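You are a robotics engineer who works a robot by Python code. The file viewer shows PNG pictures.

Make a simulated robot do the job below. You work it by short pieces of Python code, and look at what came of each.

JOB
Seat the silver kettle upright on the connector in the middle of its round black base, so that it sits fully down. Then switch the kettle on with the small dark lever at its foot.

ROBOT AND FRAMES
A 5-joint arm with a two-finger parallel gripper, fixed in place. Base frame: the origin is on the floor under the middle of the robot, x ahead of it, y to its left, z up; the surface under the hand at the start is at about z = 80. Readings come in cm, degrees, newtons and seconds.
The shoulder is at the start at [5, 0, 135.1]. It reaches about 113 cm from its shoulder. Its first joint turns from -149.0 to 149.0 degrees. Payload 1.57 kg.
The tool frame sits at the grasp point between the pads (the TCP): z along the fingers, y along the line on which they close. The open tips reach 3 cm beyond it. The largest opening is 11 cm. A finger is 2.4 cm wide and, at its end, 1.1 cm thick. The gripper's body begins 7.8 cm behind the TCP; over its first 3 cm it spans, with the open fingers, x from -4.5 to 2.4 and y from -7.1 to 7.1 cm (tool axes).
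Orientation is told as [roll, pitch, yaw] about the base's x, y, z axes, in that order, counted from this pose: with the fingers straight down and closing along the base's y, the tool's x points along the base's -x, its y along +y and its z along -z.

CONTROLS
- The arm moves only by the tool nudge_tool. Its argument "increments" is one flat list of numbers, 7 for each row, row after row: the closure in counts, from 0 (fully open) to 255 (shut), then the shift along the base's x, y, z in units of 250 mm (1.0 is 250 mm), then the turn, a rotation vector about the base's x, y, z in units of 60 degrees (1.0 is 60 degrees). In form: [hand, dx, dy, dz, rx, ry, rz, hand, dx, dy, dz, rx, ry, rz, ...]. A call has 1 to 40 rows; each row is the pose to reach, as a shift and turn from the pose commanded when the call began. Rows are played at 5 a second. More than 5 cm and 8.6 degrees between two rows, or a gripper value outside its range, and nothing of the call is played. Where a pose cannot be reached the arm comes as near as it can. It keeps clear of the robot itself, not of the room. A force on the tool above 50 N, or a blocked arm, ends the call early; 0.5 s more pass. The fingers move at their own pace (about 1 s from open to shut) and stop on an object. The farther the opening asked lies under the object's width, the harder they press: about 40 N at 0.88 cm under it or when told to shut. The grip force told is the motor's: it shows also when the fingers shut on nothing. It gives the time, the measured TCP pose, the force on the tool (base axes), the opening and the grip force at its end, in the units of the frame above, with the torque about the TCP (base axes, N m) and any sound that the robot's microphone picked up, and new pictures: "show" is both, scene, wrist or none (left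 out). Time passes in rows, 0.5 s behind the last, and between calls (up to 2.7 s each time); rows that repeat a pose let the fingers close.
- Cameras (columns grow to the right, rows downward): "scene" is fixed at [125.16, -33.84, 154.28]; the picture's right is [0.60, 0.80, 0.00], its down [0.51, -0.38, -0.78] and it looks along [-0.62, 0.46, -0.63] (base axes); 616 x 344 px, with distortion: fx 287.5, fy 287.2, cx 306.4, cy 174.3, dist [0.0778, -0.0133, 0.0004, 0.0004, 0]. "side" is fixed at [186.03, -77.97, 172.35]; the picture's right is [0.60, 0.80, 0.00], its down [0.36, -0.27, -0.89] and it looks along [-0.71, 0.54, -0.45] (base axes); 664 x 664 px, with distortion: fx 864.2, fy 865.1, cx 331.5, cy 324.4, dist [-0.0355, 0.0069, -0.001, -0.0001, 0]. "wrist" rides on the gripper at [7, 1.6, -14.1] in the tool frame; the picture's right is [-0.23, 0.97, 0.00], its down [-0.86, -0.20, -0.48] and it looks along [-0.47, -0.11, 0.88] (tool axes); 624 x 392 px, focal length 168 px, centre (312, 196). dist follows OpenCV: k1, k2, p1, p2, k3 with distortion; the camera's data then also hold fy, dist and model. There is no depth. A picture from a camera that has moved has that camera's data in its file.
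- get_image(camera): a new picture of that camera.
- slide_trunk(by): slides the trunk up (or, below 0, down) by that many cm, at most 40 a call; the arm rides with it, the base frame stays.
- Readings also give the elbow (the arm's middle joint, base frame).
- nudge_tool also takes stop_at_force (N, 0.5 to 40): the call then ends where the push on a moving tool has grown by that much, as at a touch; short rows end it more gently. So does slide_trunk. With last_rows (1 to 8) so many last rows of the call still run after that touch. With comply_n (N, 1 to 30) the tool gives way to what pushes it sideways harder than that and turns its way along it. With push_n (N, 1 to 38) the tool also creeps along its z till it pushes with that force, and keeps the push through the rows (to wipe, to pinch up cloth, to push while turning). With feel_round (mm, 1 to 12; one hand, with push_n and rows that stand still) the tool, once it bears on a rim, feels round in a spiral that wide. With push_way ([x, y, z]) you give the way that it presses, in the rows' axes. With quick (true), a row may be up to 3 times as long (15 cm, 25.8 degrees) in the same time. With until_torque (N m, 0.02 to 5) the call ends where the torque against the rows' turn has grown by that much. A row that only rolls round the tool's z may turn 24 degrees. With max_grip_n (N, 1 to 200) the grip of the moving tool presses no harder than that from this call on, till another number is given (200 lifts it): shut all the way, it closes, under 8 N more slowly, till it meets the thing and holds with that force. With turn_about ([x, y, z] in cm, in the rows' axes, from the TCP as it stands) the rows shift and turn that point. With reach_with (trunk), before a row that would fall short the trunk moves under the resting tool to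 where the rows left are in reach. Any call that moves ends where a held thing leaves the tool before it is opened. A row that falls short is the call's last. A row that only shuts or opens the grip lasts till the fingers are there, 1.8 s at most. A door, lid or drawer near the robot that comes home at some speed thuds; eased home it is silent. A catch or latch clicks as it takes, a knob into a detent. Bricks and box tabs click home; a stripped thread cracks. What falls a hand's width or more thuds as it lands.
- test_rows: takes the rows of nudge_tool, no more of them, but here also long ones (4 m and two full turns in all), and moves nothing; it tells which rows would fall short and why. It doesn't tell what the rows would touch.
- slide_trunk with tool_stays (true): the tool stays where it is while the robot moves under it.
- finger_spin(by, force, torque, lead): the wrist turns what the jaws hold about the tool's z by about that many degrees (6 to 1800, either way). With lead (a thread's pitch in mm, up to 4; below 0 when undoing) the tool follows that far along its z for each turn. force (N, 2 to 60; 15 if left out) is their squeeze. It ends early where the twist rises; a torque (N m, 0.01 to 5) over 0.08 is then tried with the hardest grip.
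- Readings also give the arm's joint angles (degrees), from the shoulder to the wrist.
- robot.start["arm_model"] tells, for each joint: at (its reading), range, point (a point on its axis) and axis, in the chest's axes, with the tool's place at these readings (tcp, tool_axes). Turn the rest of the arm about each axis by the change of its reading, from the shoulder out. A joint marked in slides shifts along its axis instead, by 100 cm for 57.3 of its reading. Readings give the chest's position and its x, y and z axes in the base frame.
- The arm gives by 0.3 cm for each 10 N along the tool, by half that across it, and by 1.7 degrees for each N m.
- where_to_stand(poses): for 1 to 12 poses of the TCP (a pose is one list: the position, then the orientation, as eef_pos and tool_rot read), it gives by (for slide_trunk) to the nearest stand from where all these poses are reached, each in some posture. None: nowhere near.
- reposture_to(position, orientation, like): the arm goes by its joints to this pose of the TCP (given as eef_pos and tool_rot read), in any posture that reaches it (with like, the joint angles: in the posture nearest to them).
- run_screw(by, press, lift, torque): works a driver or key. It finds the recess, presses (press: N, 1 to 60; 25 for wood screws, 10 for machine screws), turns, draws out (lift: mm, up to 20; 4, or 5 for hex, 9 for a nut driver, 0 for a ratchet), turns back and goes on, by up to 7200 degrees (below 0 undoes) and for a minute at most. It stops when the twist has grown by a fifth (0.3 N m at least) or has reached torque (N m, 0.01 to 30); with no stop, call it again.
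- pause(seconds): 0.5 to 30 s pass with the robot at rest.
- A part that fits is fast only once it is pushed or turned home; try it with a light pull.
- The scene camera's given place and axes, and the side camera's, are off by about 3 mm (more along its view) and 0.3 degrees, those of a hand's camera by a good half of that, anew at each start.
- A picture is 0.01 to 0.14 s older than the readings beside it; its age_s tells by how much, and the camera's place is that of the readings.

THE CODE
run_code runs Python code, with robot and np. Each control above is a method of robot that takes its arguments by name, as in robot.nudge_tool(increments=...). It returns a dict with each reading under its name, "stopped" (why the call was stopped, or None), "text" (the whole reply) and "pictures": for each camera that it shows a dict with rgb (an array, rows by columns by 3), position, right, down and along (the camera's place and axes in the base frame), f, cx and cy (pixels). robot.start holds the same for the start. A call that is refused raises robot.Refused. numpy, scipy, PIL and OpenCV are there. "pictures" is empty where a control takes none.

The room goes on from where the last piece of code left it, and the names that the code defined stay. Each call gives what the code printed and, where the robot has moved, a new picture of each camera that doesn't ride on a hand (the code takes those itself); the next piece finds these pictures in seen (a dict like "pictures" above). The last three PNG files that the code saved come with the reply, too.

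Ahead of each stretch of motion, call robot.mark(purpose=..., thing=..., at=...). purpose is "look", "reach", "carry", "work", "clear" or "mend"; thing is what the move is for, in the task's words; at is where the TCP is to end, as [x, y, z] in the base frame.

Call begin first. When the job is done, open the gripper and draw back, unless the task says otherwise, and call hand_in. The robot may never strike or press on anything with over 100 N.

Request:
begin()

```text
The code runs in /workdir/runs/start0.
t: 0.0
eef_pos: [32.31, 49.23, 111.31]
tool_rot: [0.0, 0.2, 0.1]
force: [0.3, -0.4, 0.0]
moment: [-0.01, -0.01, 0.0]
opening: 11.0
grip_force: 0.0
joint angles: [-60.9, 0.0, 0.0, 2.5, 0.1, -90.1, 61.0]
elbow: [27.54, 40.61, 135.14]
trunk travel left (down, up): [-84.6, 12.4]
chest position: [-0.03, -0.01, 135.08]
chest axes: [[1.0, 0.0, 0.0002], [0.0, 1.0, -0.0001], [-0.0002, 0.0001, 1.0]]
at 0 s; pictures: scene, side
```

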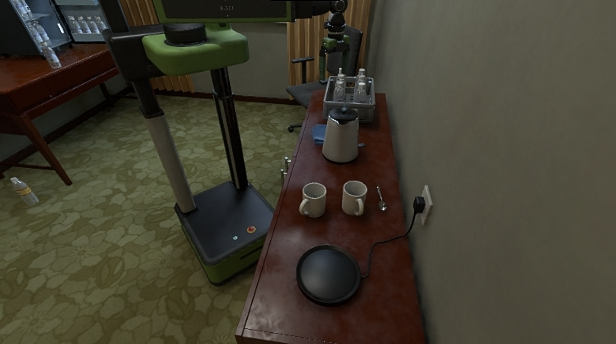

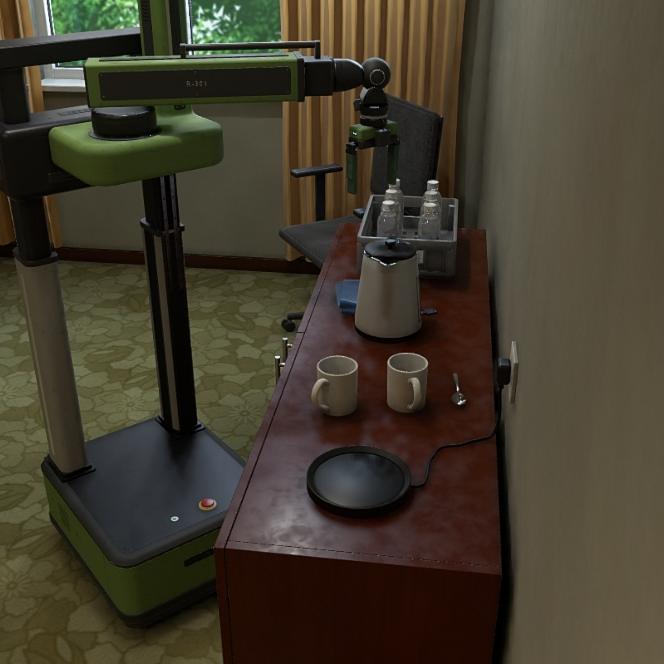

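```python
import json, cv2
from PIL import Image
for k,v in robot.start.items():
    if k!='pictures': print(k, v)
print(robot.start['pictures'].keys())
P={}
for c in ['scene','side','wrist']:
    r=robot.get_image(camera=c)
    p=r['pictures'][c]; P[c]=p
    print(c,{k:v for k,v in p.items() if k!='rgb'})
def crop(p,box,s,name):
    im=Image.fromarray(p['rgb']).crop(box); im=im.resize((int(im.width*s),int(im.height*s)),Image.LANCZOS); im.save(name)
crop(P['side'],(320,210,470,360),6,'a.png')
crop(P['scene'],(295,90,385,180),10,'b.png')
crop(P['wrist'],(0,0,624,392),2,'c.png')
```

```text
stopped None
text t: 0.0
eef_pos: [32.31, 49.23, 111.31]
tool_rot: [0.0, 0.2, 0.1]
force: [0.3, -0.4, 0.0]
moment: [-0.01, -0.01, 0.0]
opening: 11.0
grip_force: 0.0
joint angles: [-60.9, 0.0, 0.0, 2.5, 0.1, -90.1, 61.0]
elbow: [27.54, 40.61, 135.14]
trunk travel left (down, up): [-84.6, 12.4]
chest position: [-0.03, -0.01, 135.08]
chest axes: [[1.0, 0.0, 0.0002], [0.0, 1.0, -0.0001], [-0.0002, 0.0001, 1.0]]
t 0.0
eef_pos [32.31, 49.23, 111.31]
tool_rot [0.0, 0.2, 0.1]
force [0.3, -0.4, 0.0]
moment [-0.01, -0.01, 0.0]
opening 11.0
grip_force 0.0
joint angles [-60.9, 0.0, 0.0, 2.5, 0.1, -90.1, 61.0]
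elbow [27.54, 40.61, 135.14]
trunk travel left (down, up) [-84.6, 12.4]
chest position [-0.03, -0.01, 135.08]
chest axes [[1.0, 0.0, 0.0002], [0.0, 1.0, -0.0001], [-0.0002, 0.0001, 1.0]]
arm_model {'at': [-60.95, 0.0, 0.0, 2.52, 0.09, -90.09, 60.98], 'range': [[-147.0, 147.0], [0.0, 0.0], [0.0, 0.0], [0.0, 22.0], [-164.0, 164.0], [-115.0, 115.0], [-172.0, 172.0]], 'point': [[5.02, -0.01, -10.99], [5.02, -0.01, 0.01], [24.45, 34.96, 0.01], [27.56, 40.56, 0.01], [27.56, 40.56, 0.01], [32.41, 49.3, 0.01], [32.4, 49.3, -6.49]], 'axis': [[-0.0002, 0.0001, -1.0], [0.0, 0.0, 0.0], [0.0, 0.0, 0.0], [0.4856, 0.8742, 0.0], [0.4856, 0.8742, 0.0], [0.8742, -0.4856, -0.0017], [-0.0023, -0.0006, -1.0]], 'slides': [False, False, False, True, False, False, False], 'tcp': [32.36, 49.29, -23.79], 'tool_axes': [[-1.0, 0.0005, 0.0023], [0.0005, 1.0, -0.0006], [-0.0023, -0.0006, -1.0]]}
dict_keys(['scene', 'wrist', 'side'])
scene {'position': array([125.16, -33.84, 154.28]), 'right': array([0.5982, 0.8014, 0.    ]), 'down': array([ 0.506 , -0.3777, -0.7754]), 'along': array([-0.6214,  0.4638, -0.6315]), 'f': 287.5, 'cx': 306.4, 'cy': 174.3, 'fy': 287.2, 'dist': array([ 0.0778, -0.0133,  0.0004,  0.0004,  0.    ]), 'model': 'radial', 'age_s': 0.135}
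side {'position': array([186.03, -77.97, 172.35]), 'right': array([0.6001, 0.7999, 0.    ]), 'down': array([ 0.359 , -0.2693, -0.8937]), 'along': array([-0.7149,  0.5363, -0.4488]), 'f': 864.2, 'cx': 331.5, 'cy': 324.4, 'fy': 865.1, 'dist': array([-0.0355,  0.0069, -0.001 , -0.0001,  0.    ]), 'model': 'radial', 'age_s': 0.134}
wrist {'position': array([ 25.41,  50.88, 125.36]), 'right': array([ 0.2269,  0.9739, -0.0013]), 'down': array([ 0.8567, -0.199 ,  0.4759]), 'along': array([ 0.4632, -0.1092, -0.8795]), 'f': 167.7, 'cx': 312.0, 'cy': 196.0, 'age_s': 0.131}
at 0 s; pictures: a.png, b.png, c.png
```

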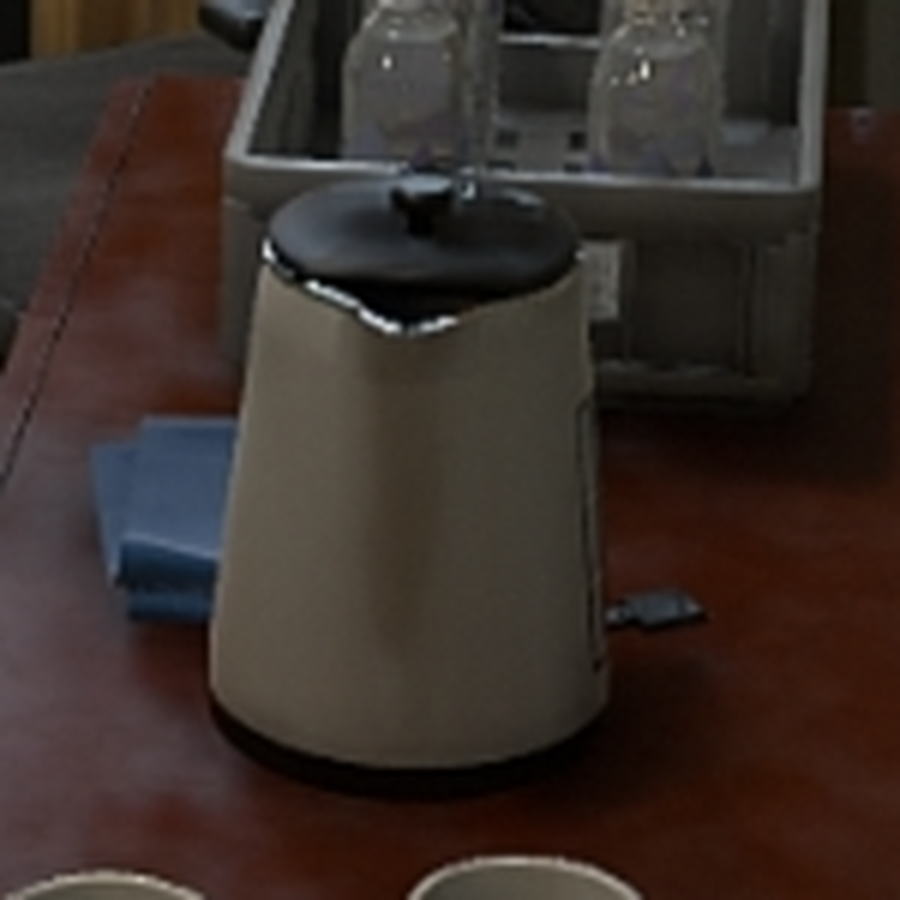

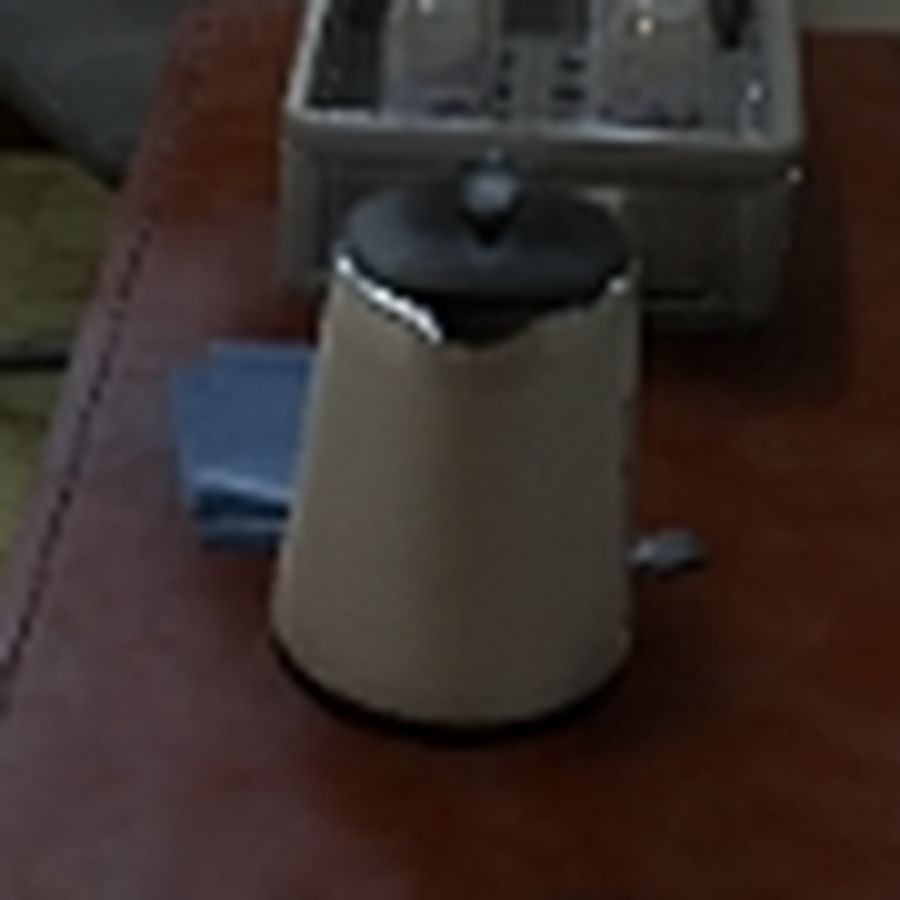

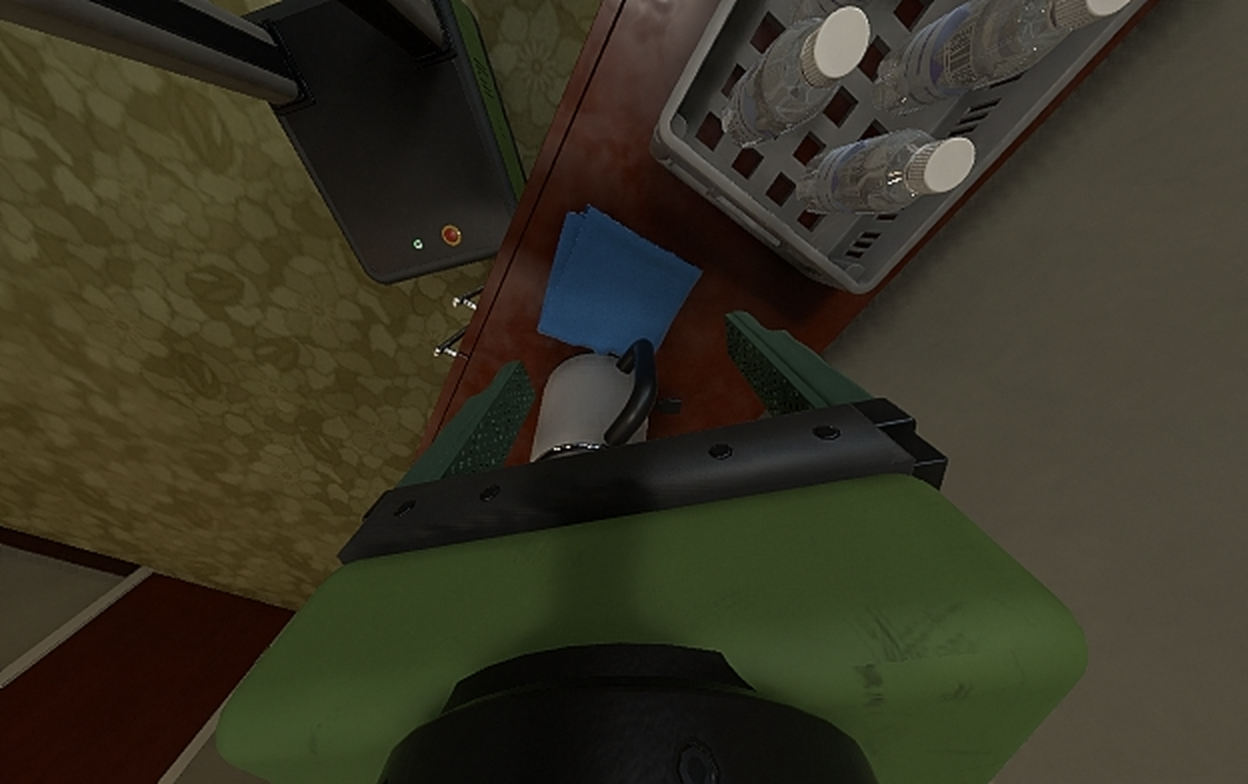

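```python
def ray(p,u,v):
    K=np.array([[p['f'],0,p['cx']],[0,p.get('fy',p['f']),p['cy']],[0,0,1.]])
    d=np.array(p.get('dist',np.zeros(5)),float)
    x,y=cv2.undistortPoints(np.array([[[u,v]]],float),K,d)[0,0]
    r=x*np.array(p['right'])+y*np.array(p['down'])+np.array(p['along'])
    return np.array(p['position'],float), r/np.linalg.norm(r)
def onz(p,u,v,z):
    o,d=ray(p,u,v); return o+d*(z-o[2])/d[2]
def proj(p,X):
    X=np.atleast_2d(X).astype(float)
    K=np.array([[p['f'],0,p['cx']],[0,p.get('fy',p['f']),p['cy']],[0,0,1.]])
    d=np.array(p.get('dist',np.zeros(5)),float)
    R=np.array([p['right'],p['down'],p['along']])
    Xc=(X-np.array(p['position']))@R.T
    return cv2.projectPoints(Xc,np.zeros(3),np.zeros(3),K,d)[0][:,0]
def tri(*obs):
    A=np.zeros((3,3));b=np.zeros(3)
    rs=[ray(*o) for o in obs]
    for o,d in rs:
        M=np.eye(3)-np.outer(d,d);A+=M;b+=M@o
    X=np.linalg.solve(A,b)
    return X,[np.linalg.norm(np.cross(X-o,d)) for o,d in rs]
def avg(c,n=8):
    ps=[robot.get_image(camera=c)['pictures'][c] for i in range(n)]
    p=dict(ps[-1]); p['rgb']=np.mean([q['rgb'].astype(float) for q in ps],0).round().astype(np.uint8); return p
def crop(p,box,s,name,g=1.0,pts=None):
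    a=(255*(p['rgb']/255.)**g).astype(np.uint8)
    im=Image.fromarray(a).crop(box); im=im.resize((int(im.width*s),int(im.height*s)),Image.BICUBIC)
    a=np.array(im)
    if pts is not None:
        for u,v in proj(p,pts):
            cv2.circle(a,(int(round((u+.5-box[0])*s-.5)),int(round((v+.5-box[1])*s-.5))),1,(0,255,0),-1)
    Image.fromarray(a).save(name)
P0={c:avg(c) for c in ['scene','side','wrist']}
crop(P0['side'],(295,430,435,530),8,'a.png',0.6)
crop(P0['scene'],(285,235,375,315),11,'b.png',0.6)
crop(P0['wrist'],(255,155,355,245),11,'c.png',0.6)
print(tri((P0['side'],320+422/6-.5,210+186/6-.5),(P0['scene'],295+49.1-.5,90+18.6-.5)))
print(tri((P0['side'],320+668/6-.5,210+606/6-.5),(P0['scene'],295+67-.5,90+54.8-.5),(P0['wrist'],673/2-.5,404/2-.5)))
```

```text
(array([ 51.5016591 ,  39.00348016, 103.67341954]), [np.float64(0.03859942693526463), np.float64(0.03859942693529278)])
(array([51.66337626, 52.21416483, 82.39897751]), [np.float64(0.45103807449692757), np.float64(0.32978628511348085), np.float64(0.23903769286650686)])
at 0 s; pictures: a.png, b.png, c.png
```

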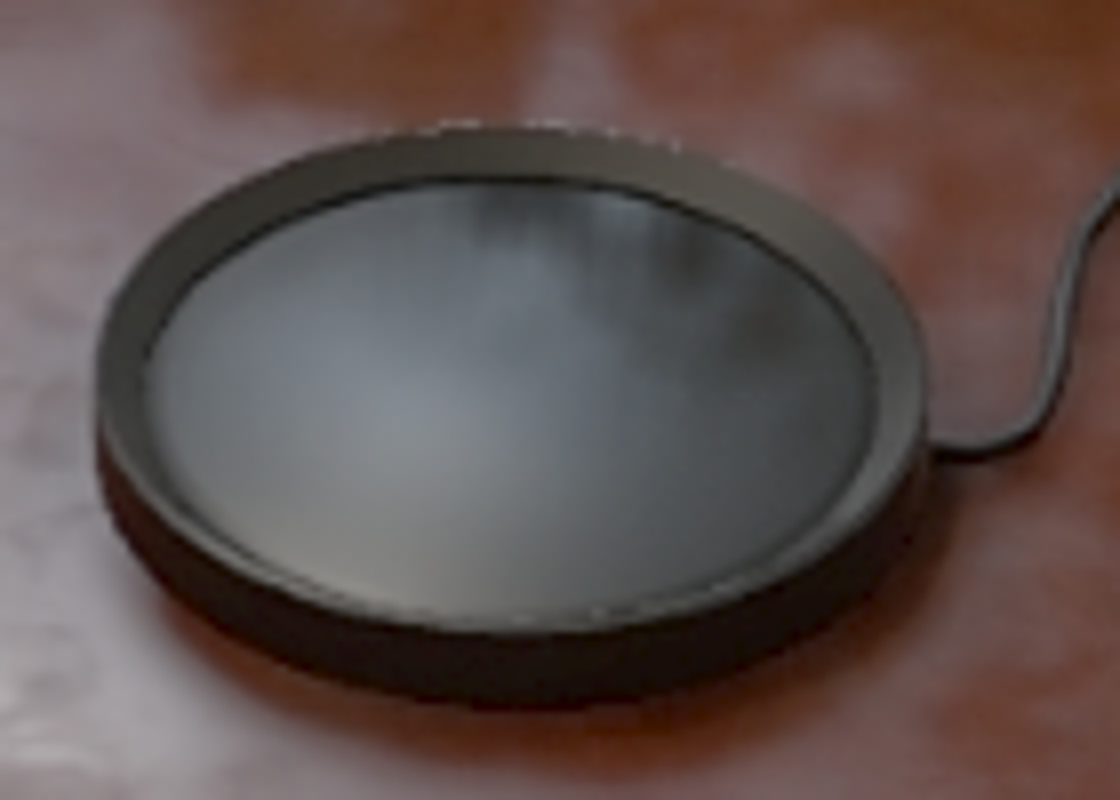

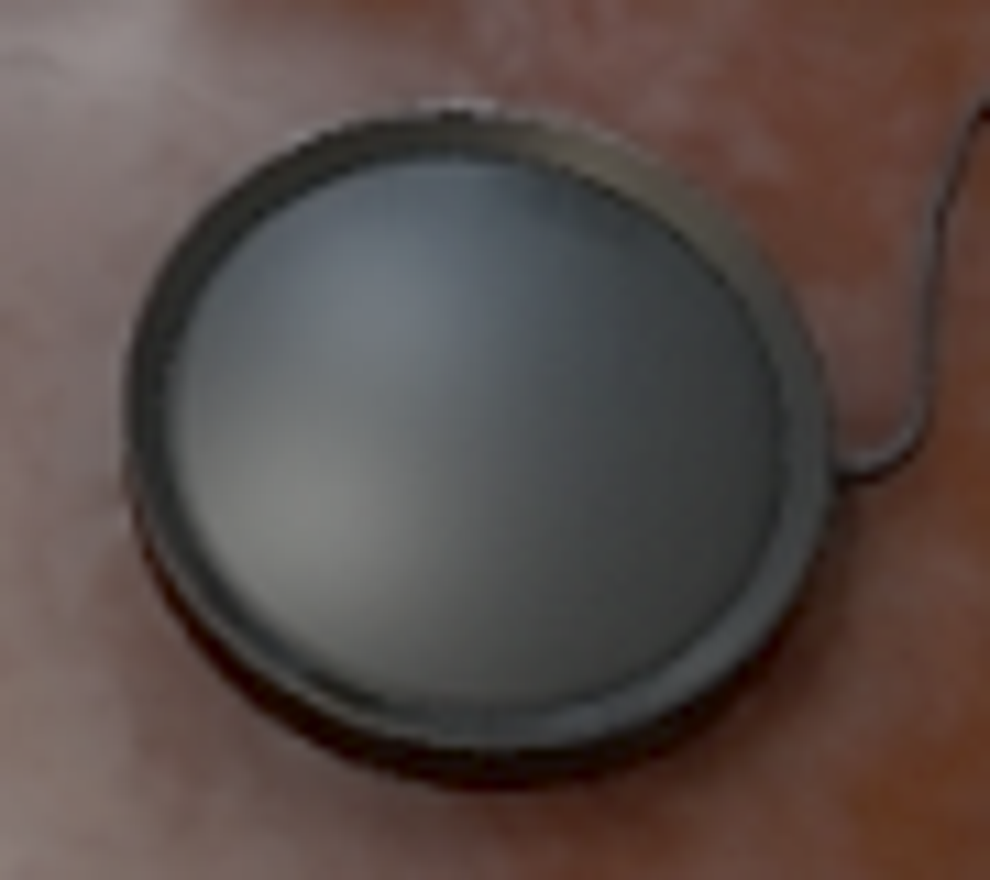

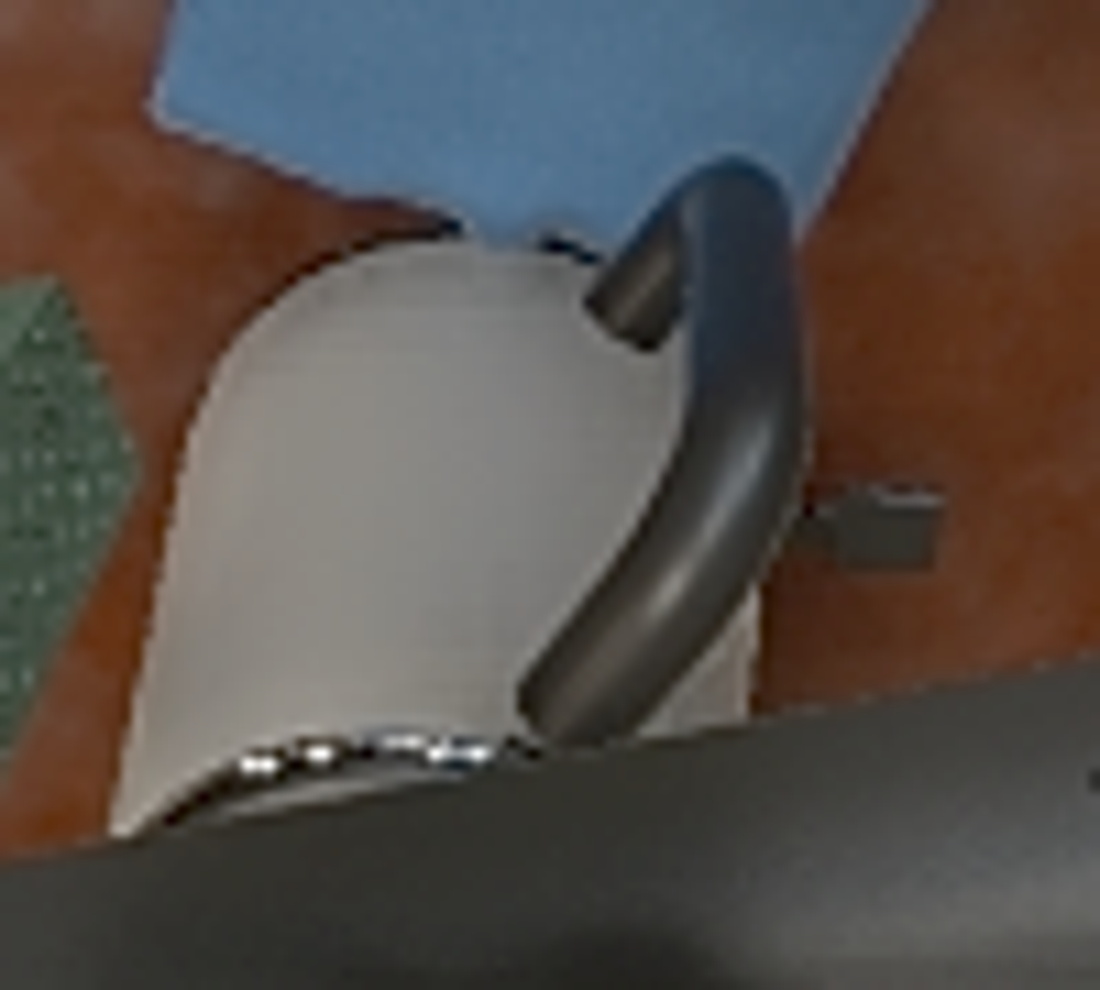

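```python
from scipy.optimize import least_squares
def uv(box,s,pts): return [(box[0]+(x+.5)/s-.5, box[1]+(y+.5)/s-.5) for x,y in pts]
def fitc(obs,z0,zfix=None):
    def res(q):
        z=q[3] if zfix is None else zfix
        return [np.linalg.norm(onz(p,u,v,z)[:2]-q[:2])-q[2] for p,pts in obs for u,v in pts]
    c=np.mean([onz(p,u,v,z0) for p,pts in obs for u,v in pts],0)
    r=least_squares(res,[c[0],c[1],8,z0]); return r.x.round(2), np.round(np.std(r.fun),3)
bs=(295,430,435,530); bc=(285,235,375,315)
rs=uv(bs,8,[(97,380),(130,280),(200,208),(320,148),(500,122),(680,148),(800,208),(890,295),(926,390),(900,480),(800,568),(660,620),(520,634),(360,612),(220,555),(130,475)])
rc=uv(bc,11,[(125,410),(160,280),(240,180),(340,122),(460,104),(580,122),(700,190),(790,300),(834,450),(800,590),(700,695),(600,738),(500,748),(380,725),(260,658),(165,545)])
print('rim',fitc([(P0['side'],rs),(P0['scene'],rc)],83))
for z in (82,82.5,83): print(z,fitc([(P0['side'],rs)],z,z),fitc([(P0['scene'],rc)],z,z))
ins=uv(bs,8,[(143,385),(190,292),(300,215),(400,186),(510,177),(640,192),(760,245),(850,330),(875,400),(850,490),(780,555)])
inc=uv(bc,11,[(168,420),(200,295),(280,203),(370,162),(460,153),(560,172),(660,225),(740,315),(785,450),(750,580),(650,675),(520,708)])
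print('inner',fitc([(P0['side'],ins),(P0['scene'],inc)],82))
bo=uv(bs,8,[(110,520),(200,620),(350,685),(520,710),(700,680),(830,610)]); boc=uv(bc,11,[(150,560),(230,680),(350,758),(500,790),(640,760)])
print('bottom',fitc([(P0['side'],bo),(P0['scene'],boc)],80))
crop(P0['side'],(340,225,450,350),8,'a.png',0.6)
crop(P0['scene'],(312,100,372,170),14,'b.png',0.6)
```

```text
rim (array([92.29, -1.86,  8.89, 82.82]), np.float64(0.107))
82 (array([91.42, -1.18,  9.01, 82.  ]), np.float64(0.111)) (array([91.94, -1.47,  8.95, 82.  ]), np.float64(0.077))
82.5 (array([91.94, -1.61,  8.96, 82.5 ]), np.float64(0.111)) (array([92.17, -1.69,  8.89, 82.5 ]), np.float64(0.077))
83 (array([92.46, -2.03,  8.91, 83.  ]), np.float64(0.11)) (array([92.4 , -1.91,  8.82, 83.  ]), np.float64(0.076))
inner (array([92.3 , -1.95,  7.77, 82.27]), np.float64(0.087))
bottom (array([92.22, -1.97,  8.73, 80.69]), np.float64(0.054))
at 0 s; pictures: a.png, b.png
```

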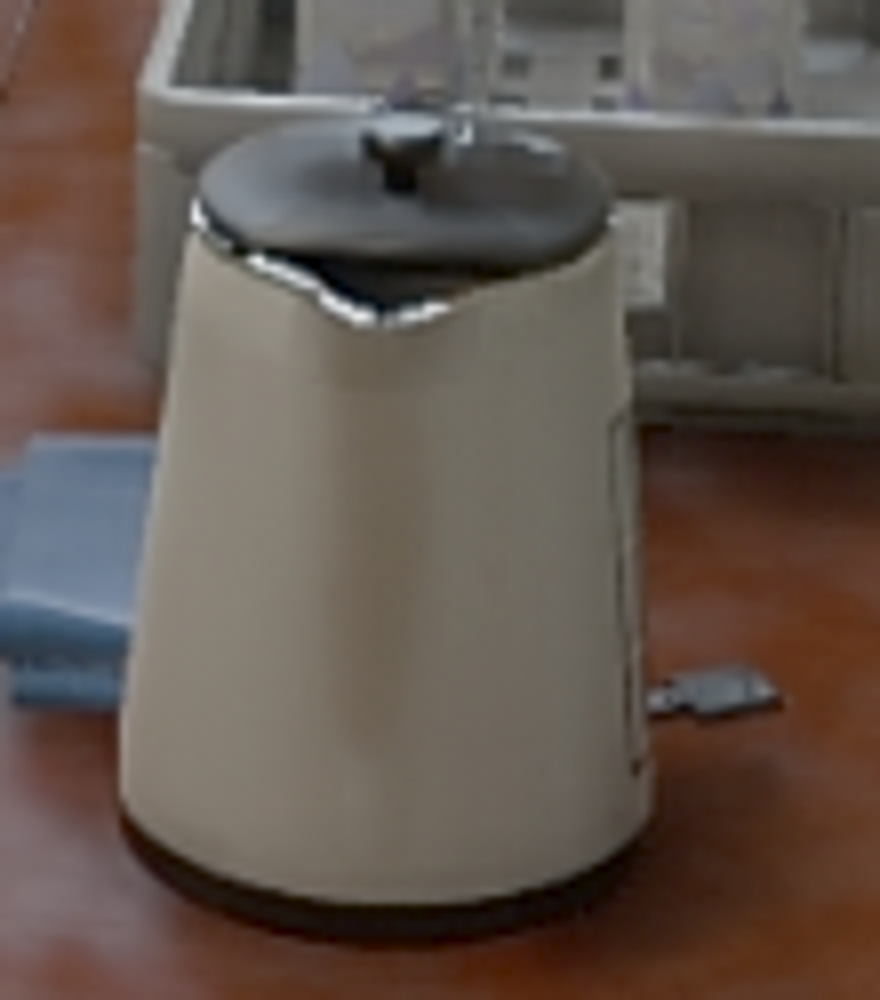

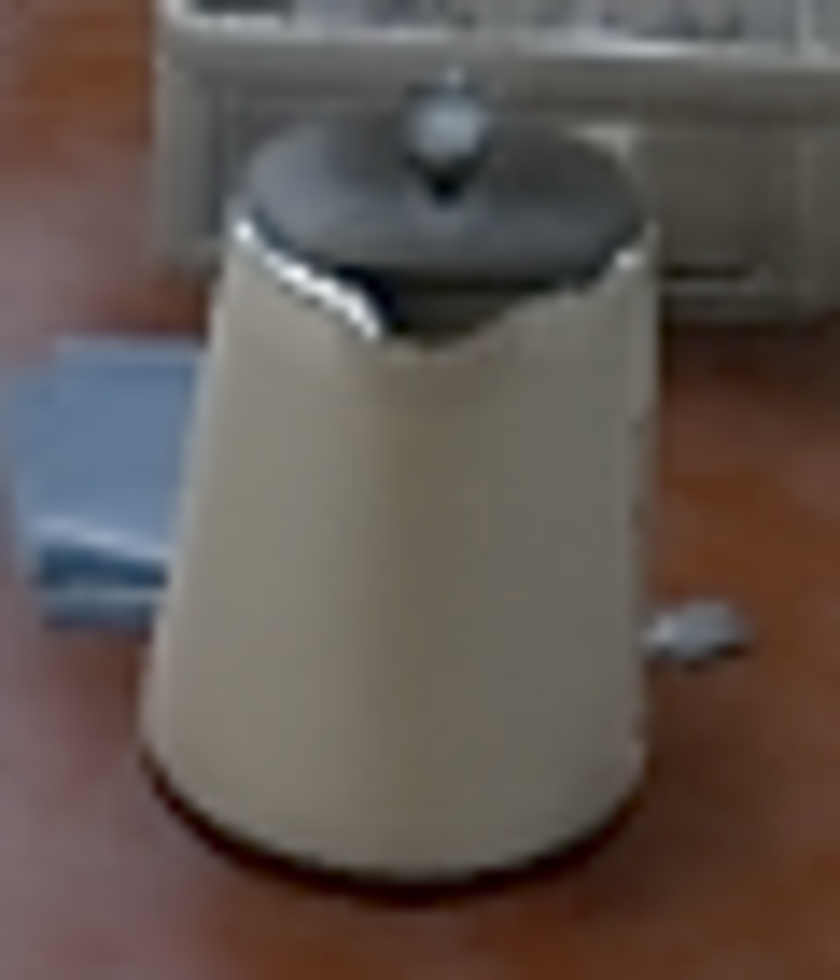

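```python
ks=(340,225,450,350); kc=(312,100,372,170); kw=(255,155,355,245)
b1=uv(ks,8,[(122,800),(160,845),(240,885),(320,903),(400,906),(500,896),(580,868),(640,825)])
b2=uv(kc,14,[(143,740),(190,795),(270,848),(340,868),(410,875),(500,860),(580,825),(635,785)])
b3=uv(kw,11,[(250,318),(300,277),(360,248),(440,238),(560,252),(595,268)])
print('body bottom',fitc([(P0['side'],b1),(P0['scene'],b2),(P0['wrist'],b3)],82))
print('body bottom2',fitc([(P0['side'],b1),(P0['scene'],b2)],82))
f1=uv(ks,8,[(125,835),(170,885),(250,922),(330,938),(400,942),(500,932),(580,900)])
f2=uv(kc,14,[(145,775),(200,835),(280,878),(400,903),(500,888)])
print('foot',fitc([(P0['side'],f1),(P0['scene'],f2)],80), fitc([(P0['side'],f1),(P0['scene'],f2)],80,80))
l1=uv(ks,8,[(198,190),(230,145),(300,122),(520,132),(590,170),(610,205),(570,250),(480,268),(380,264),(280,248),(220,222)])
l2=uv(kc,14,[(245,190),(280,140),(350,112),(560,130),(620,170),(645,210),(600,255),(520,280),(430,283),(330,262),(270,228)])
print('lid',fitc([(P0['side'],l1),(P0['scene'],l2)],100))
print('knob',tri((P0['side'],*uv(ks,8,[(403,128)])[0]),(P0['scene'],*uv(kc,14,[(447,120)])[0])))
print('spout',tri((P0['side'],*uv(ks,8,[(388,322)])[0]),(P0['scene'],*uv(kc,14,[(420,350)])[0])))
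for z in (99,100,101):
    print(z,[onz(P0['wrist'],u,v,z).round(1) for u,v in uv(kw,11,[(150,825),(260,765),(400,740),(480,750)])])
# table corners/edges
for n,a,b in [('near-left',(217,547),(236,336)),('far-right',(486,230),(387,94)),('far-left',(340,224),(315,93))]:
    print(n,tri((P0['side'],*a),(P0['scene'],*b)),onz(P0['side'],*a,80))
print(onz(P0['side'],501,574,80))
for n,a,b in [('mug1',(337,365),(314,190)),('mug2',(407,362),(354.5,188)),('plug',(503,370),(419,204))]:
    print(n,tri((P0['side'],*a),(P0['scene'],*b)))
```

```text
body bottom (array([49.28, 40.92,  8.26, 82.25]), np.float64(0.323))
body bottom2 (array([51.47, 38.97,  7.59, 83.53]), np.float64(0.122))
foot (array([51.37, 39.01,  7.42, 82.28]), np.float64(0.096)) (array([48.54, 41.33,  7.33, 80.  ]), np.float64(0.492))
lid (array([ 52.79,  37.88,   5.46, 102.45]), np.float64(0.241))
knob (array([ 51.1792237 ,  39.28290315, 103.47780639]), [np.float64(0.009782996039604655), np.float64(0.009782996039595333)])
spout (array([ 57.03850993,  33.58266915, 100.99038147]), [np.float64(0.2408559583996337), np.float64(0.24085595839963214)])
99 [array([44.8, 37.3, 99. ]), array([43.9, 39.7, 99. ]), array([43.9, 42.3, 99. ]), array([44.5, 43.6, 99. ])]
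100 [array([ 44. ,  37.8, 100. ]), array([ 43.2,  40.1, 100. ]), array([ 43.2,  42.6, 100. ]), array([ 43.7,  43.9, 100. ])]
101 [array([ 43.3,  38.3, 101. ]), array([ 42.5,  40.6, 101. ]), array([ 42.5,  43. , 101. ]), array([ 43. ,  44.2, 101. ])]
near-left (array([ 91.19327663, -29.2783696 ,  80.53002363]), [np.float64(0.00043866699729833776), np.float64(0.0004386669973092933)]) [ 90.64621854 -28.99702473  80.        ]
far-right (array([28.3598886 , 94.7460886 , 86.59900265]), [np.float64(0.17486669155973775), np.float64(0.1748666915597548)]) [ 15.97526203 108.4518149   80.        ]
far-left (array([20.02456617, 49.56764103, 96.04551968]), [np.float64(0.23494752408884995), np.float64(0.2349475240888518)]) [-14.86987004  76.03151747  80.        ]
[121.79404109   2.35770385  80.        ]
mug1 (array([70.75857787,  9.84623109, 90.85879263]), [np.float64(0.016866081668185647), np.float64(0.016866081668183566)])
mug2 (array([78.01929632, 21.19424958, 90.92016427]), [np.float64(0.08581949939629492), np.float64(0.08581949939629997)])
plug (array([97.49373662, 26.45600807, 96.15788486]), [np.float64(0.12495581723673237), np.float64(0.12495581723673795)])
at 0 s; pictures: none, as the robot has not moved
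```

```python
crop(P0['side'],(325,110,475,290),6,'a.png',0.6)
crop(P0['scene'],(305,25,390,130),10,'b.png',0.6)
crop(P0['wrist'],(190,0,590,220),3.5,'c.png',0.6)
```

```text
at 0 s; pictures: a.png, b.png, c.png
```

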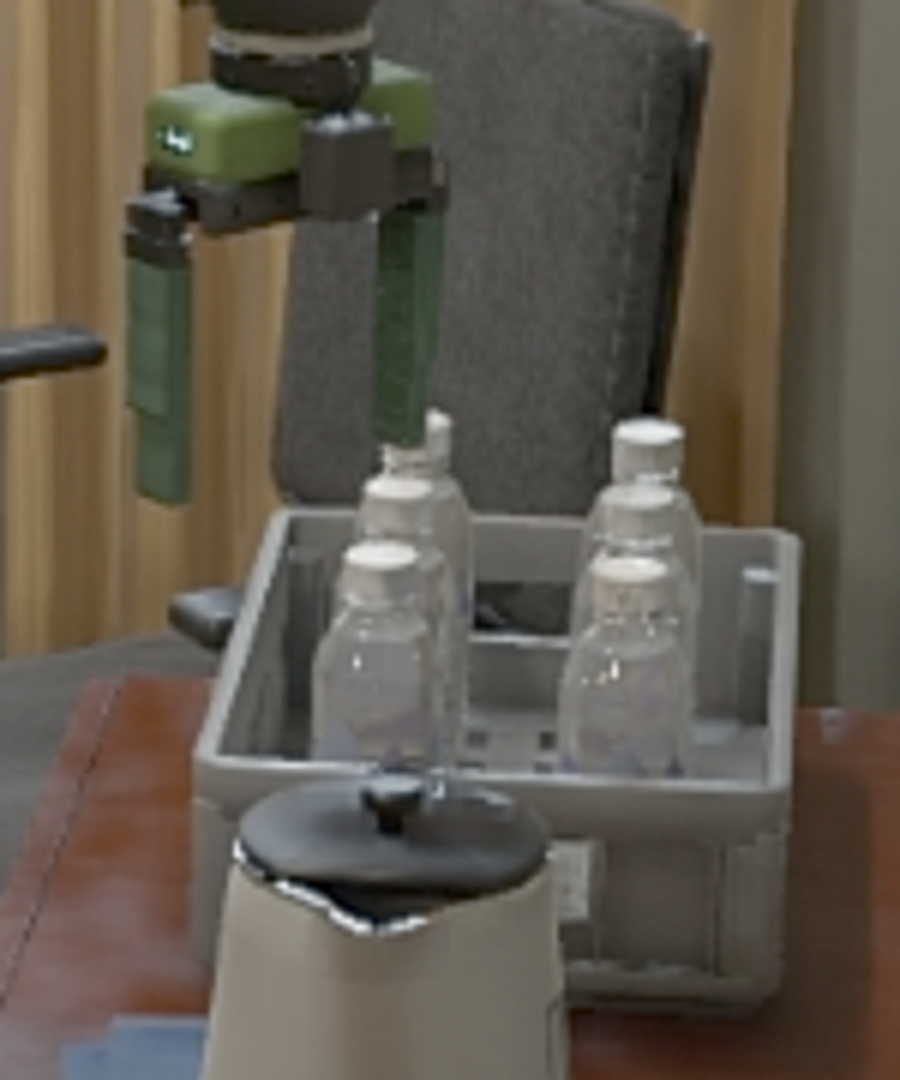

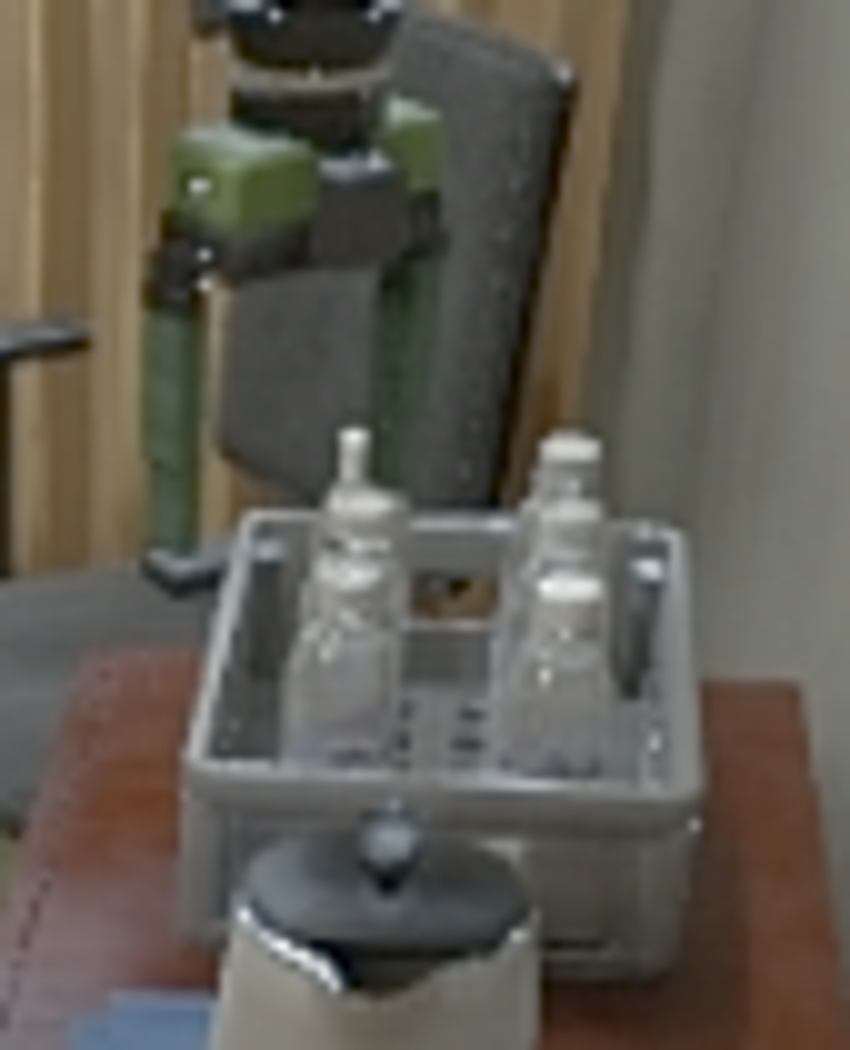

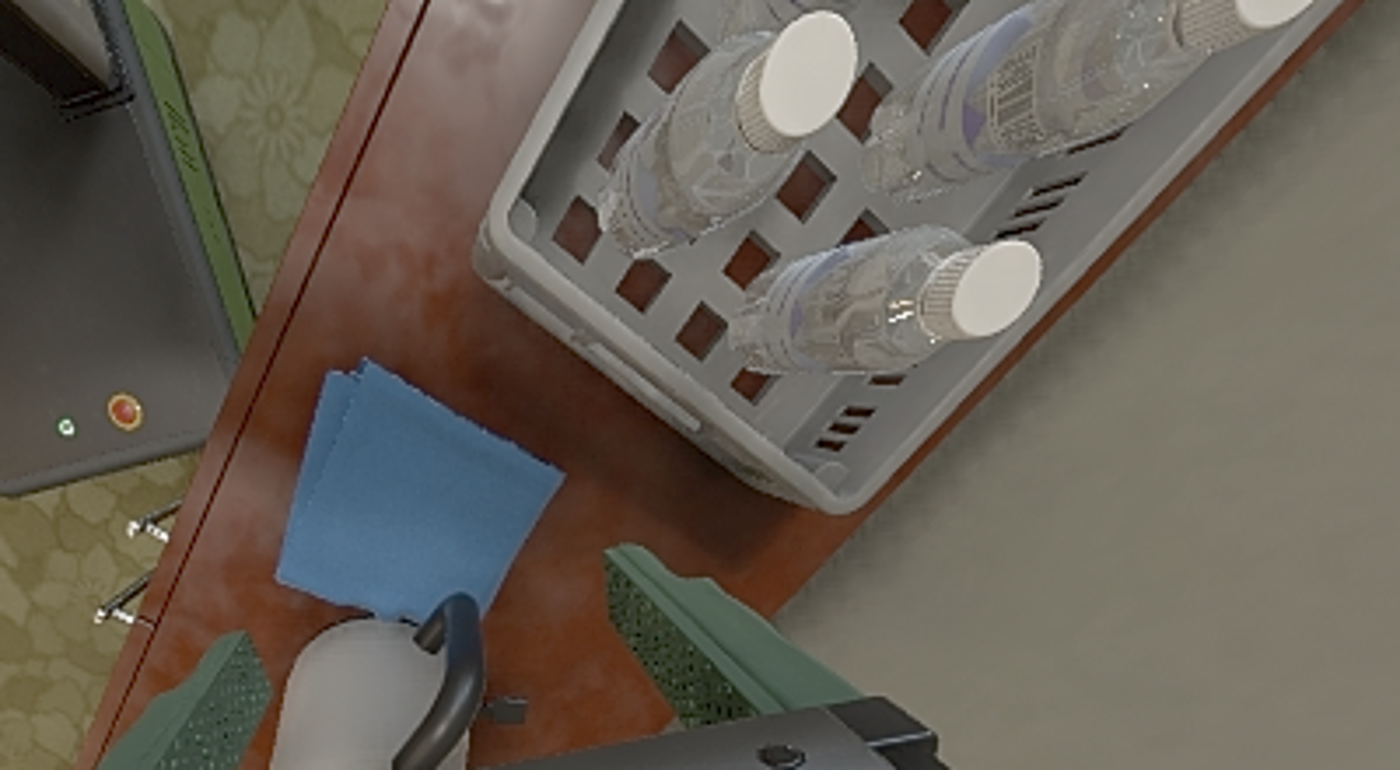

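```python
from scipy.spatial.transform import Rotation as Rot
A=(325,110,475,290);B=(305,25,390,130);C=(190,0,590,220)
a=lambda *x:uv(A,6,[x])[0]; b=lambda *x:uv(B,10,[x])[0]; c=lambda *x:uv(C,3.5,[x])[0]
LM={'cap1':dict(side=a(382,555),scene=b(348,572),wrist=c(809,73)),
'cap2':dict(side=a(631,569),scene=b(570,587),wrist=c(996,289)),
'cr1':dict(side=a(207,762),scene=b(196,770),wrist=c(497,228)),
'cr2':dict(side=a(780,788),scene=b(689,796),wrist=c(844,508)),
'cloth':dict(side=uv(ks,8,[(33,436)])[0],scene=uv(kc,14,[(58,340)])[0],wrist=c(363,358)),
'led':dict(side=(174.3,518.6),scene=(234.8,237.8),wrist=c(66,427)),
'lever':dict(side=uv(ks,8,[(725,688)])[0],scene=uv(kc,14,[(702,628)])[0],wrist=uv(kw,11,[(888,535)])[0]),
'mug1':dict(side=(337,365),scene=(314,190)),'mug2':dict(side=(407,362),scene=(354.5,188)),
}
names=list(LM); cams=['side','scene','wrist']
def adj(p,d):
    q=dict(p); R=Rot.from_rotvec(np.radians(d[3:6])).as_matrix()
    q['position']=np.array(p['position'])+d[:3]
    for k in('right','down','along'): q[k]=R@np.array(p[k])
    return q
def circ(cx,cy,r,z,n=360):
    t=np.linspace(0,2*np.pi,n,endpoint=False); return np.c_[cx+r*np.cos(t),cy+r*np.sin(t),np.full(n,z)]
def cres(p,pts,cx,cy,r,z):
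    out=[]
    for u,v in pts:
        X=onz(p,u,v,z); d=X[:2]-[cx,cy]; e=np.linalg.norm(d)-r
        g=[np.linalg.norm(onz(p,u+du,v+dv,z)[:2]-[cx,cy])-r-e for du,dv in((.1,0),(0,.1))]
        out.append(e/np.hypot(*g)*.1)
    return out
top_w=uv(kw,11,[(150,815),(260,755),(400,730),(480,738)])
tcp0=np.array([32.31,49.23,111.31])
def res(q):
    Q={k:adj(P0[k],q[6*i:6*i+6]) for i,k in enumerate(cams)}
    r=[]
    for i,k in enumerate(cams):
        s=.55 if k=='wrist' else 1
        r+=list(q[6*i:6*i+3]/(.3*s))+list(q[6*i+3:6*i+6]/(.25*s))
    for j,n in enumerate(names):
        X=q[18+3*j:21+3*j]
        for k,o in LM[n].items(): r+=list((proj(Q[k],X)[0]-o)/(.8 if k=='wrist' or 'mug' in n else .5))
    kx,ky,rb,zb,rf,zt,rl,zl,zk,bx,by,br,bz,ir,iz,bbr=q[18+3*len(names):]
    for k,pts,args in [('side',b1,(kx,ky,rb,zb)),('scene',b2,(kx,ky,rb,zb)),('wrist',b3,(kx,ky,rb,zb)),('side',f1,(kx,ky,rf,zt)),('scene',f2,(kx,ky,rf,zt)),('side',l1,(kx,ky,rl,zl)),('scene',l2,(kx,ky,rl,zl)),
        ('side',rs,(bx,by,br,bz)),('scene',rc,(bx,by,br,bz)),('side',ins,(bx,by,ir,iz)),('scene',inc,(bx,by,ir,iz)),('side',bo,(bx,by,bbr,zt)),('scene',boc,(bx,by,bbr,zt))]:
        r+=list(np.array(cres(Q[k],pts,*args))/.7)
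    r+=list((proj(Q['side'],[kx,ky,zk])[0]-uv(ks,8,[(403,128)])[0])/.5)+list((proj(Q['scene'],[kx,ky,zk])[0]-uv(kc,14,[(447,120)])[0])/.5)
    r+=list((proj(Q['side'],tcp0+[0,-6.05,-3])[0]-a(162,497))/.8)+list((proj(Q['side'],tcp0+[0,6.05,-3])[0]-a(401,440))/.8)+list((proj(Q['scene'],tcp0+[0,-6.05,-3])[0]-b(173,548))/.8)
    return np.array(r)
q0=np.r_[np.zeros(18),np.concatenate([tri(*[(P0[k],*o) for k,o in LM[n].items()])[0] for n in names]),[49.5,40.5,7.6,82,7.4,80.5,5.5,101,102.5,92.3,-1.9,8.9,82.8,7.8,82.2,8.8]]
sol=least_squares(res,q0); q=sol.x
sd=np.sqrt(np.diag(np.linalg.inv(sol.jac.T@sol.jac)))
print(np.std(sol.fun),q[:18].reshape(3,6).round(2))
for j,n in enumerate(names): print(n,q[18+3*j:21+3*j].round(2))
for n,v,s in zip('kx,ky,rb,zb,rf,zt,rl,zl,zk,bx,by,br,bz,ir,iz,bbr'.split(','),q[18+3*len(names):],sd[18+3*len(names):]): print(n,round(v,2),round(s,2))
Q0={k:adj(P0[k],q[6*i:6*i+6]) for i,k in enumerate(cams)}; camd={k:q[6*i:6*i+6].copy() for i,k in enumerate(cams)}
```

```text
0.45587334021394904 [[-0.13  0.11  0.12 -0.15 -0.12  0.03]
 [ 0.03 -0.29 -0.02  0.11  0.05  0.06]
 [ 0.02  0.05 -0.02  0.07 -0.05  0.07]]
cap1 [19.73 65.44 97.99]
cap2 [27.72 72.98 97.97]
cr1 [20.38 55.29 90.7 ]
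cr2 [37.74 72.74 90.77]
cloth [23.98 47.18 82.06]
led [20.51 -4.9  27.12]
lever [51.91 51.83 82.5 ]
mug1 [69.62 10.53 89.72]
mug2 [76.96 22.08 89.77]
kx 49.01 0.17
ky 41.02 0.17
rb 7.82 0.13
zb 81.5 0.21
rf 7.63 0.18
zt 80.25 0.21
rl 5.72 0.06
zl 100.04 0.14
zk 102.0 0.17
bx 91.88 0.21
by -1.73 0.21
br 8.94 0.04
bz 82.14 0.24
ir 7.85 0.05
iz 81.52 0.24
bbr 8.97 0.13
at 0 s; pictures: none, as the robot has not moved
```

```python
K0=np.array([49.01,41.02]); Bc=np.array([91.88,-1.73])
for z in (98.5,99.5): 
    s=onz(Q0['side'],*uv(ks,8,[(388,322)])[0],z); s2=onz(Q0['scene'],*uv(kc,14,[(420,350)])[0],z)
    print(z,[ (np.degrees(np.arctan2(*(x[:2]-K0)[::-1])).round(1),np.linalg.norm(x[:2]-K0).round(1)) for x in (s,s2)])
hp=uv(kw,11,[(565,715),(640,630),(705,540),(745,440),(748,340),(742,250),(735,200),(690,225),(655,275),(622,322)])
def onplane(p,u,v,X0,n):
    o,d=ray(p,u,v); return o+d*np.dot(X0-o,n)/np.dot(d,n)
for th in (130,133,135,137,140):
    e=np.array([np.cos(np.radians(th)),np.sin(np.radians(th)),0]); n=np.array([-e[1],e[0],0])
    X=[onplane(Q0['wrist'],u,v,np.r_[K0,0],n) for u,v in hp]
    print(th,[(round(float((x-np.r_[K0,0])@e),1),round(float(x[2]),1)) for x in X])
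print([onz(Q0['wrist'],u,v,82.5).round(1) for u,v in uv(kw,11,[(838,497),(938,500),(935,570),(835,568),(810,520)])])
print('cloth',[onz(Q0['wrist'],*c(*x),81).round(1) for x in [(327,372),(363,358),(565,472),(480,620),(385,620),(276,580)]])
print('wall',[onz(Q0['wrist'],*c(*x),80.25).round(1) for x in [(770,618),(1000,385),(1360,0)]],onz(Q0['side'],501,574,80.25),onz(Q0['side'],486,230,80.25))
```

```text
98.5 [(np.float64(-43.7), np.float64(5.8)), (np.float64(-45.7), np.float64(6.5))]
99.5 [(np.float64(-42.9), np.float64(8.2)), (np.float64(-45.5), np.float64(8.3))]
130 [(5.1, 96.7), (7.5, 96.6), (9.5, 96.0), (10.8, 94.1), (11.2, 90.3), (11.4, 85.7), (11.4, 82.4), (9.7, 80.6), (8.2, 81.0), (6.8, 81.5)]
133 [(5.5, 97.4), (8.0, 97.6), (10.1, 97.3), (11.4, 95.7), (11.9, 92.1), (12.0, 87.8), (12.0, 84.7), (10.3, 82.6), (8.8, 82.8), (7.3, 82.9)]
135 [(5.9, 97.9), (8.4, 98.4), (10.5, 98.3), (11.9, 96.9), (12.3, 93.5), (12.5, 89.4), (12.5, 86.4), (10.8, 84.2), (9.2, 84.1), (7.7, 84.0)]
137 [(6.3, 98.6), (8.9, 99.3), (11.1, 99.4), (12.4, 98.1), (12.9, 95.0), (13.1, 91.1), (13.1, 88.3), (11.3, 85.9), (9.7, 85.5), (8.2, 85.2)]
140 [(7.0, 99.7), (9.8, 100.8), (12.0, 101.2), (13.4, 100.3), (13.8, 97.5), (14.0, 93.9), (14.0, 91.3), (12.3, 88.7), (10.7, 88.0), (9.1, 87.4)]
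[array([50.5, 50.8, 82.5]), array([51.2, 53.4, 82.5]), array([53.4, 53. , 82.5]), array([52.7, 50.3, 82.5]), array([51. , 49.9, 82.5])]
cloth [array([24.1, 44.3, 81. ]), array([23.8, 46.9, 81. ]), array([33.9, 59. , 81. ]), array([43.7, 51. , 81. ]), array([42. , 43.5, 81. ]), array([36.9, 36.1, 81. ])]
wall [array([49.3, 74.2, 80.2]), array([35.2, 88.8, 80.2]), array([ 19.8, 103.4,  80.2])] [122.13451178   1.79257076  80.25      ] [ 17.68518088 106.3275753   80.25      ]
at 0 s; pictures: none, as the robot has not moved
```

```python
def rows_to(dp,rv,n,h0,h1=None,ease=True):
    h1=h0 if h1 is None else h1; out=[]
    for i in range(1,n+1):
        s=i/n; s=(3*s*s-2*s**3) if ease else s
        out+=[float(h0+(h1-h0)*s)]+list(np.array(dp,float)*s/25)+list(np.array(rv,float)*s/60)
    return [float(x) for x in out]
print(robot.test_rows(increments=rows_to([8.1,.4,-6],[0,0,-45],9,0,100))['text'])
print(robot.test_rows(increments=rows_to([8.1,.4,-18],[0,0,-45],9,0,100))['text'])
print(robot.where_to_stand(poses=[[40.4,49.6,93.5,0,0,-45],[40.4,49.6,105,0,0,-45]])['text'])
print(robot.where_to_stand(poses=[[40.4,49.6,93.5,0,0,-45],[79.9,0.4,95,0,0,-10]])['text'])
```

```text
would fall short: row 2, 3, 4, 5, 6, 7, 8, 9 (row 2: the arm can't take that pose from this posture; short by 1.0 cm and 4.0 degrees; no clear posture reaches the last pose from here; with reach_with the robot looks for a place from which the rows are in reach)
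would fall short: row 1, 2, 3, 4, 5, 6, 7, 8, 9 (row 1: the arm can't take that pose from this posture; short by 0.7 cm and 1.0 degrees; no clear posture reaches the last pose from here; with reach_with the robot looks for a place from which the rows are in reach)
by: None
by: None
at 0 s; pictures: scene, side
```

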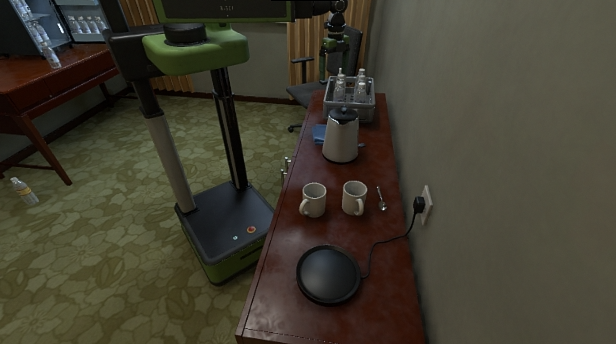

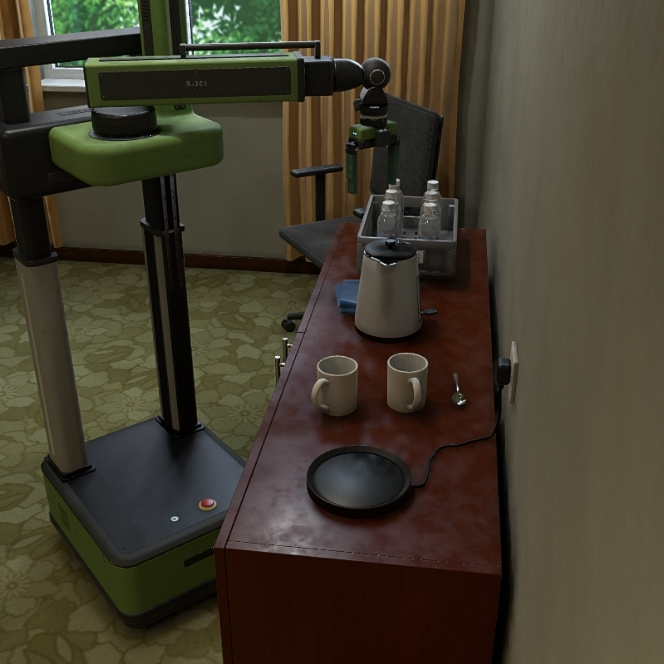

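```python
for dp,rv in [([8.1,.4,0],[0,0,-45]),([8.1,.4,0],[0,0,0]),([0,0,0],[0,0,-45]),([0,0,0],[0,0,45]),([0,0,-.3],[0,0,0]),([0,0,-1],[0,0,0]),([0,0,-3],[0,0,0]),([0,0,-6],[0,0,0]),([0,0,1],[0,0,0]),([0,0,3],[0,0,0]),([47.6,-48.8,0],[0,0,-10]),([8,0,0],[10,0,0]),([8,0,0.36],[10,0,0]),([8,0,1.43],[20,0,0])]:
    print(dp,rv,robot.test_rows(increments=rows_to(dp,rv,6,0,0,False))['text'])
for z in (111.3,110,105,101.3,96.3,93.3,91.3):
    print(z,robot.where_to_stand(poses=[[40.4,49.6,z,0,0,-45]])['text'])
```

```text
[8.1, 0.4, 0] [0, 0, -45] every row is in reach
[8.1, 0.4, 0] [0, 0, 0] every row is in reach
[0, 0, 0] [0, 0, -45] every row is in reach
[0, 0, 0] [0, 0, 45] every row is in reach
[0, 0, -0.3] [0, 0, 0] would fall short: row 6 (row 6: the arm can't take that pose from this posture; short by 0.3 cm and 0.0 degrees; no clear posture reaches the last pose from here; with reach_with the robot looks for a place from which the rows are in reach)
[0, 0, -1] [0, 0, 0] would fall short: row 2, 3, 4, 5, 6 (row 2: the arm can't take that pose from this posture; short by 0.3 cm and 0.0 degrees; no clear posture reaches the last pose from here; with reach_with the robot looks for a place from which the rows are in reach)
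[0, 0, -3] [0, 0, 0] would fall short: row 1, 2, 3, 4, 5, 6 (row 1: the arm can't take that pose from this posture; short by 0.5 cm and 0.0 degrees; no clear posture reaches the last pose from here; with reach_with the robot looks for a place from which the rows are in reach)
[0, 0, -6] [0, 0, 0] would fall short: row 1, 2, 3, 4, 5, 6 (row 1: the arm can't take that pose from this posture; short by 1.0 cm and 0.0 degrees; no clear posture reaches the last pose from here; with reach_with the robot looks for a place from which the rows are in reach)
[0, 0, 1] [0, 0, 0] would fall short: row 2, 3, 4, 5, 6 (row 2: the arm can't take that pose from this posture; short by 0.3 cm and 0.0 degrees; no clear posture reaches the last pose from here; with reach_with the robot looks for a place from which the rows are in reach)
[0, 0, 3] [0, 0, 0] would fall short: row 1, 2, 3, 4, 5, 6 (row 1: the arm can't take that pose from this posture; short by 0.5 cm and 0.0 degrees; no clear posture reaches the last pose from here; with reach_with the robot looks for a place from which the rows are in reach)
[47.6, -48.8, 0] [0, 0, -10] every row is in reach
[8, 0, 0] [10, 0, 0] would fall short: row 5, 6 (row 5: the arm can't take that pose from this posture; short by 0.7 cm and 1.0 degrees; no clear posture reaches the last pose from here; it does with the tool turned by [-15.0, 0.0, 0.0] degrees about the base axes; with reach_with the robot looks for a place from which the rows are in reach)
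[8, 0, 0.36] [10, 0, 0] every row is in reach
[8, 0, 1.43] [20, 0, 0] would fall short: row 2, 3, 4 (row 2: the arm can't take that pose from this posture; short by 1.4 cm and 3.0 degrees; another posture of the arm reaches the last pose; with reach_with the robot looks for a place from which the rows are in reach)
111.3 by: 0.0
110 by: None
105 by: None
101.3 by: -10.0
96.3 by: None
93.3 by: None
91.3 by: -20.0
at 0 s; pictures: scene, side
```

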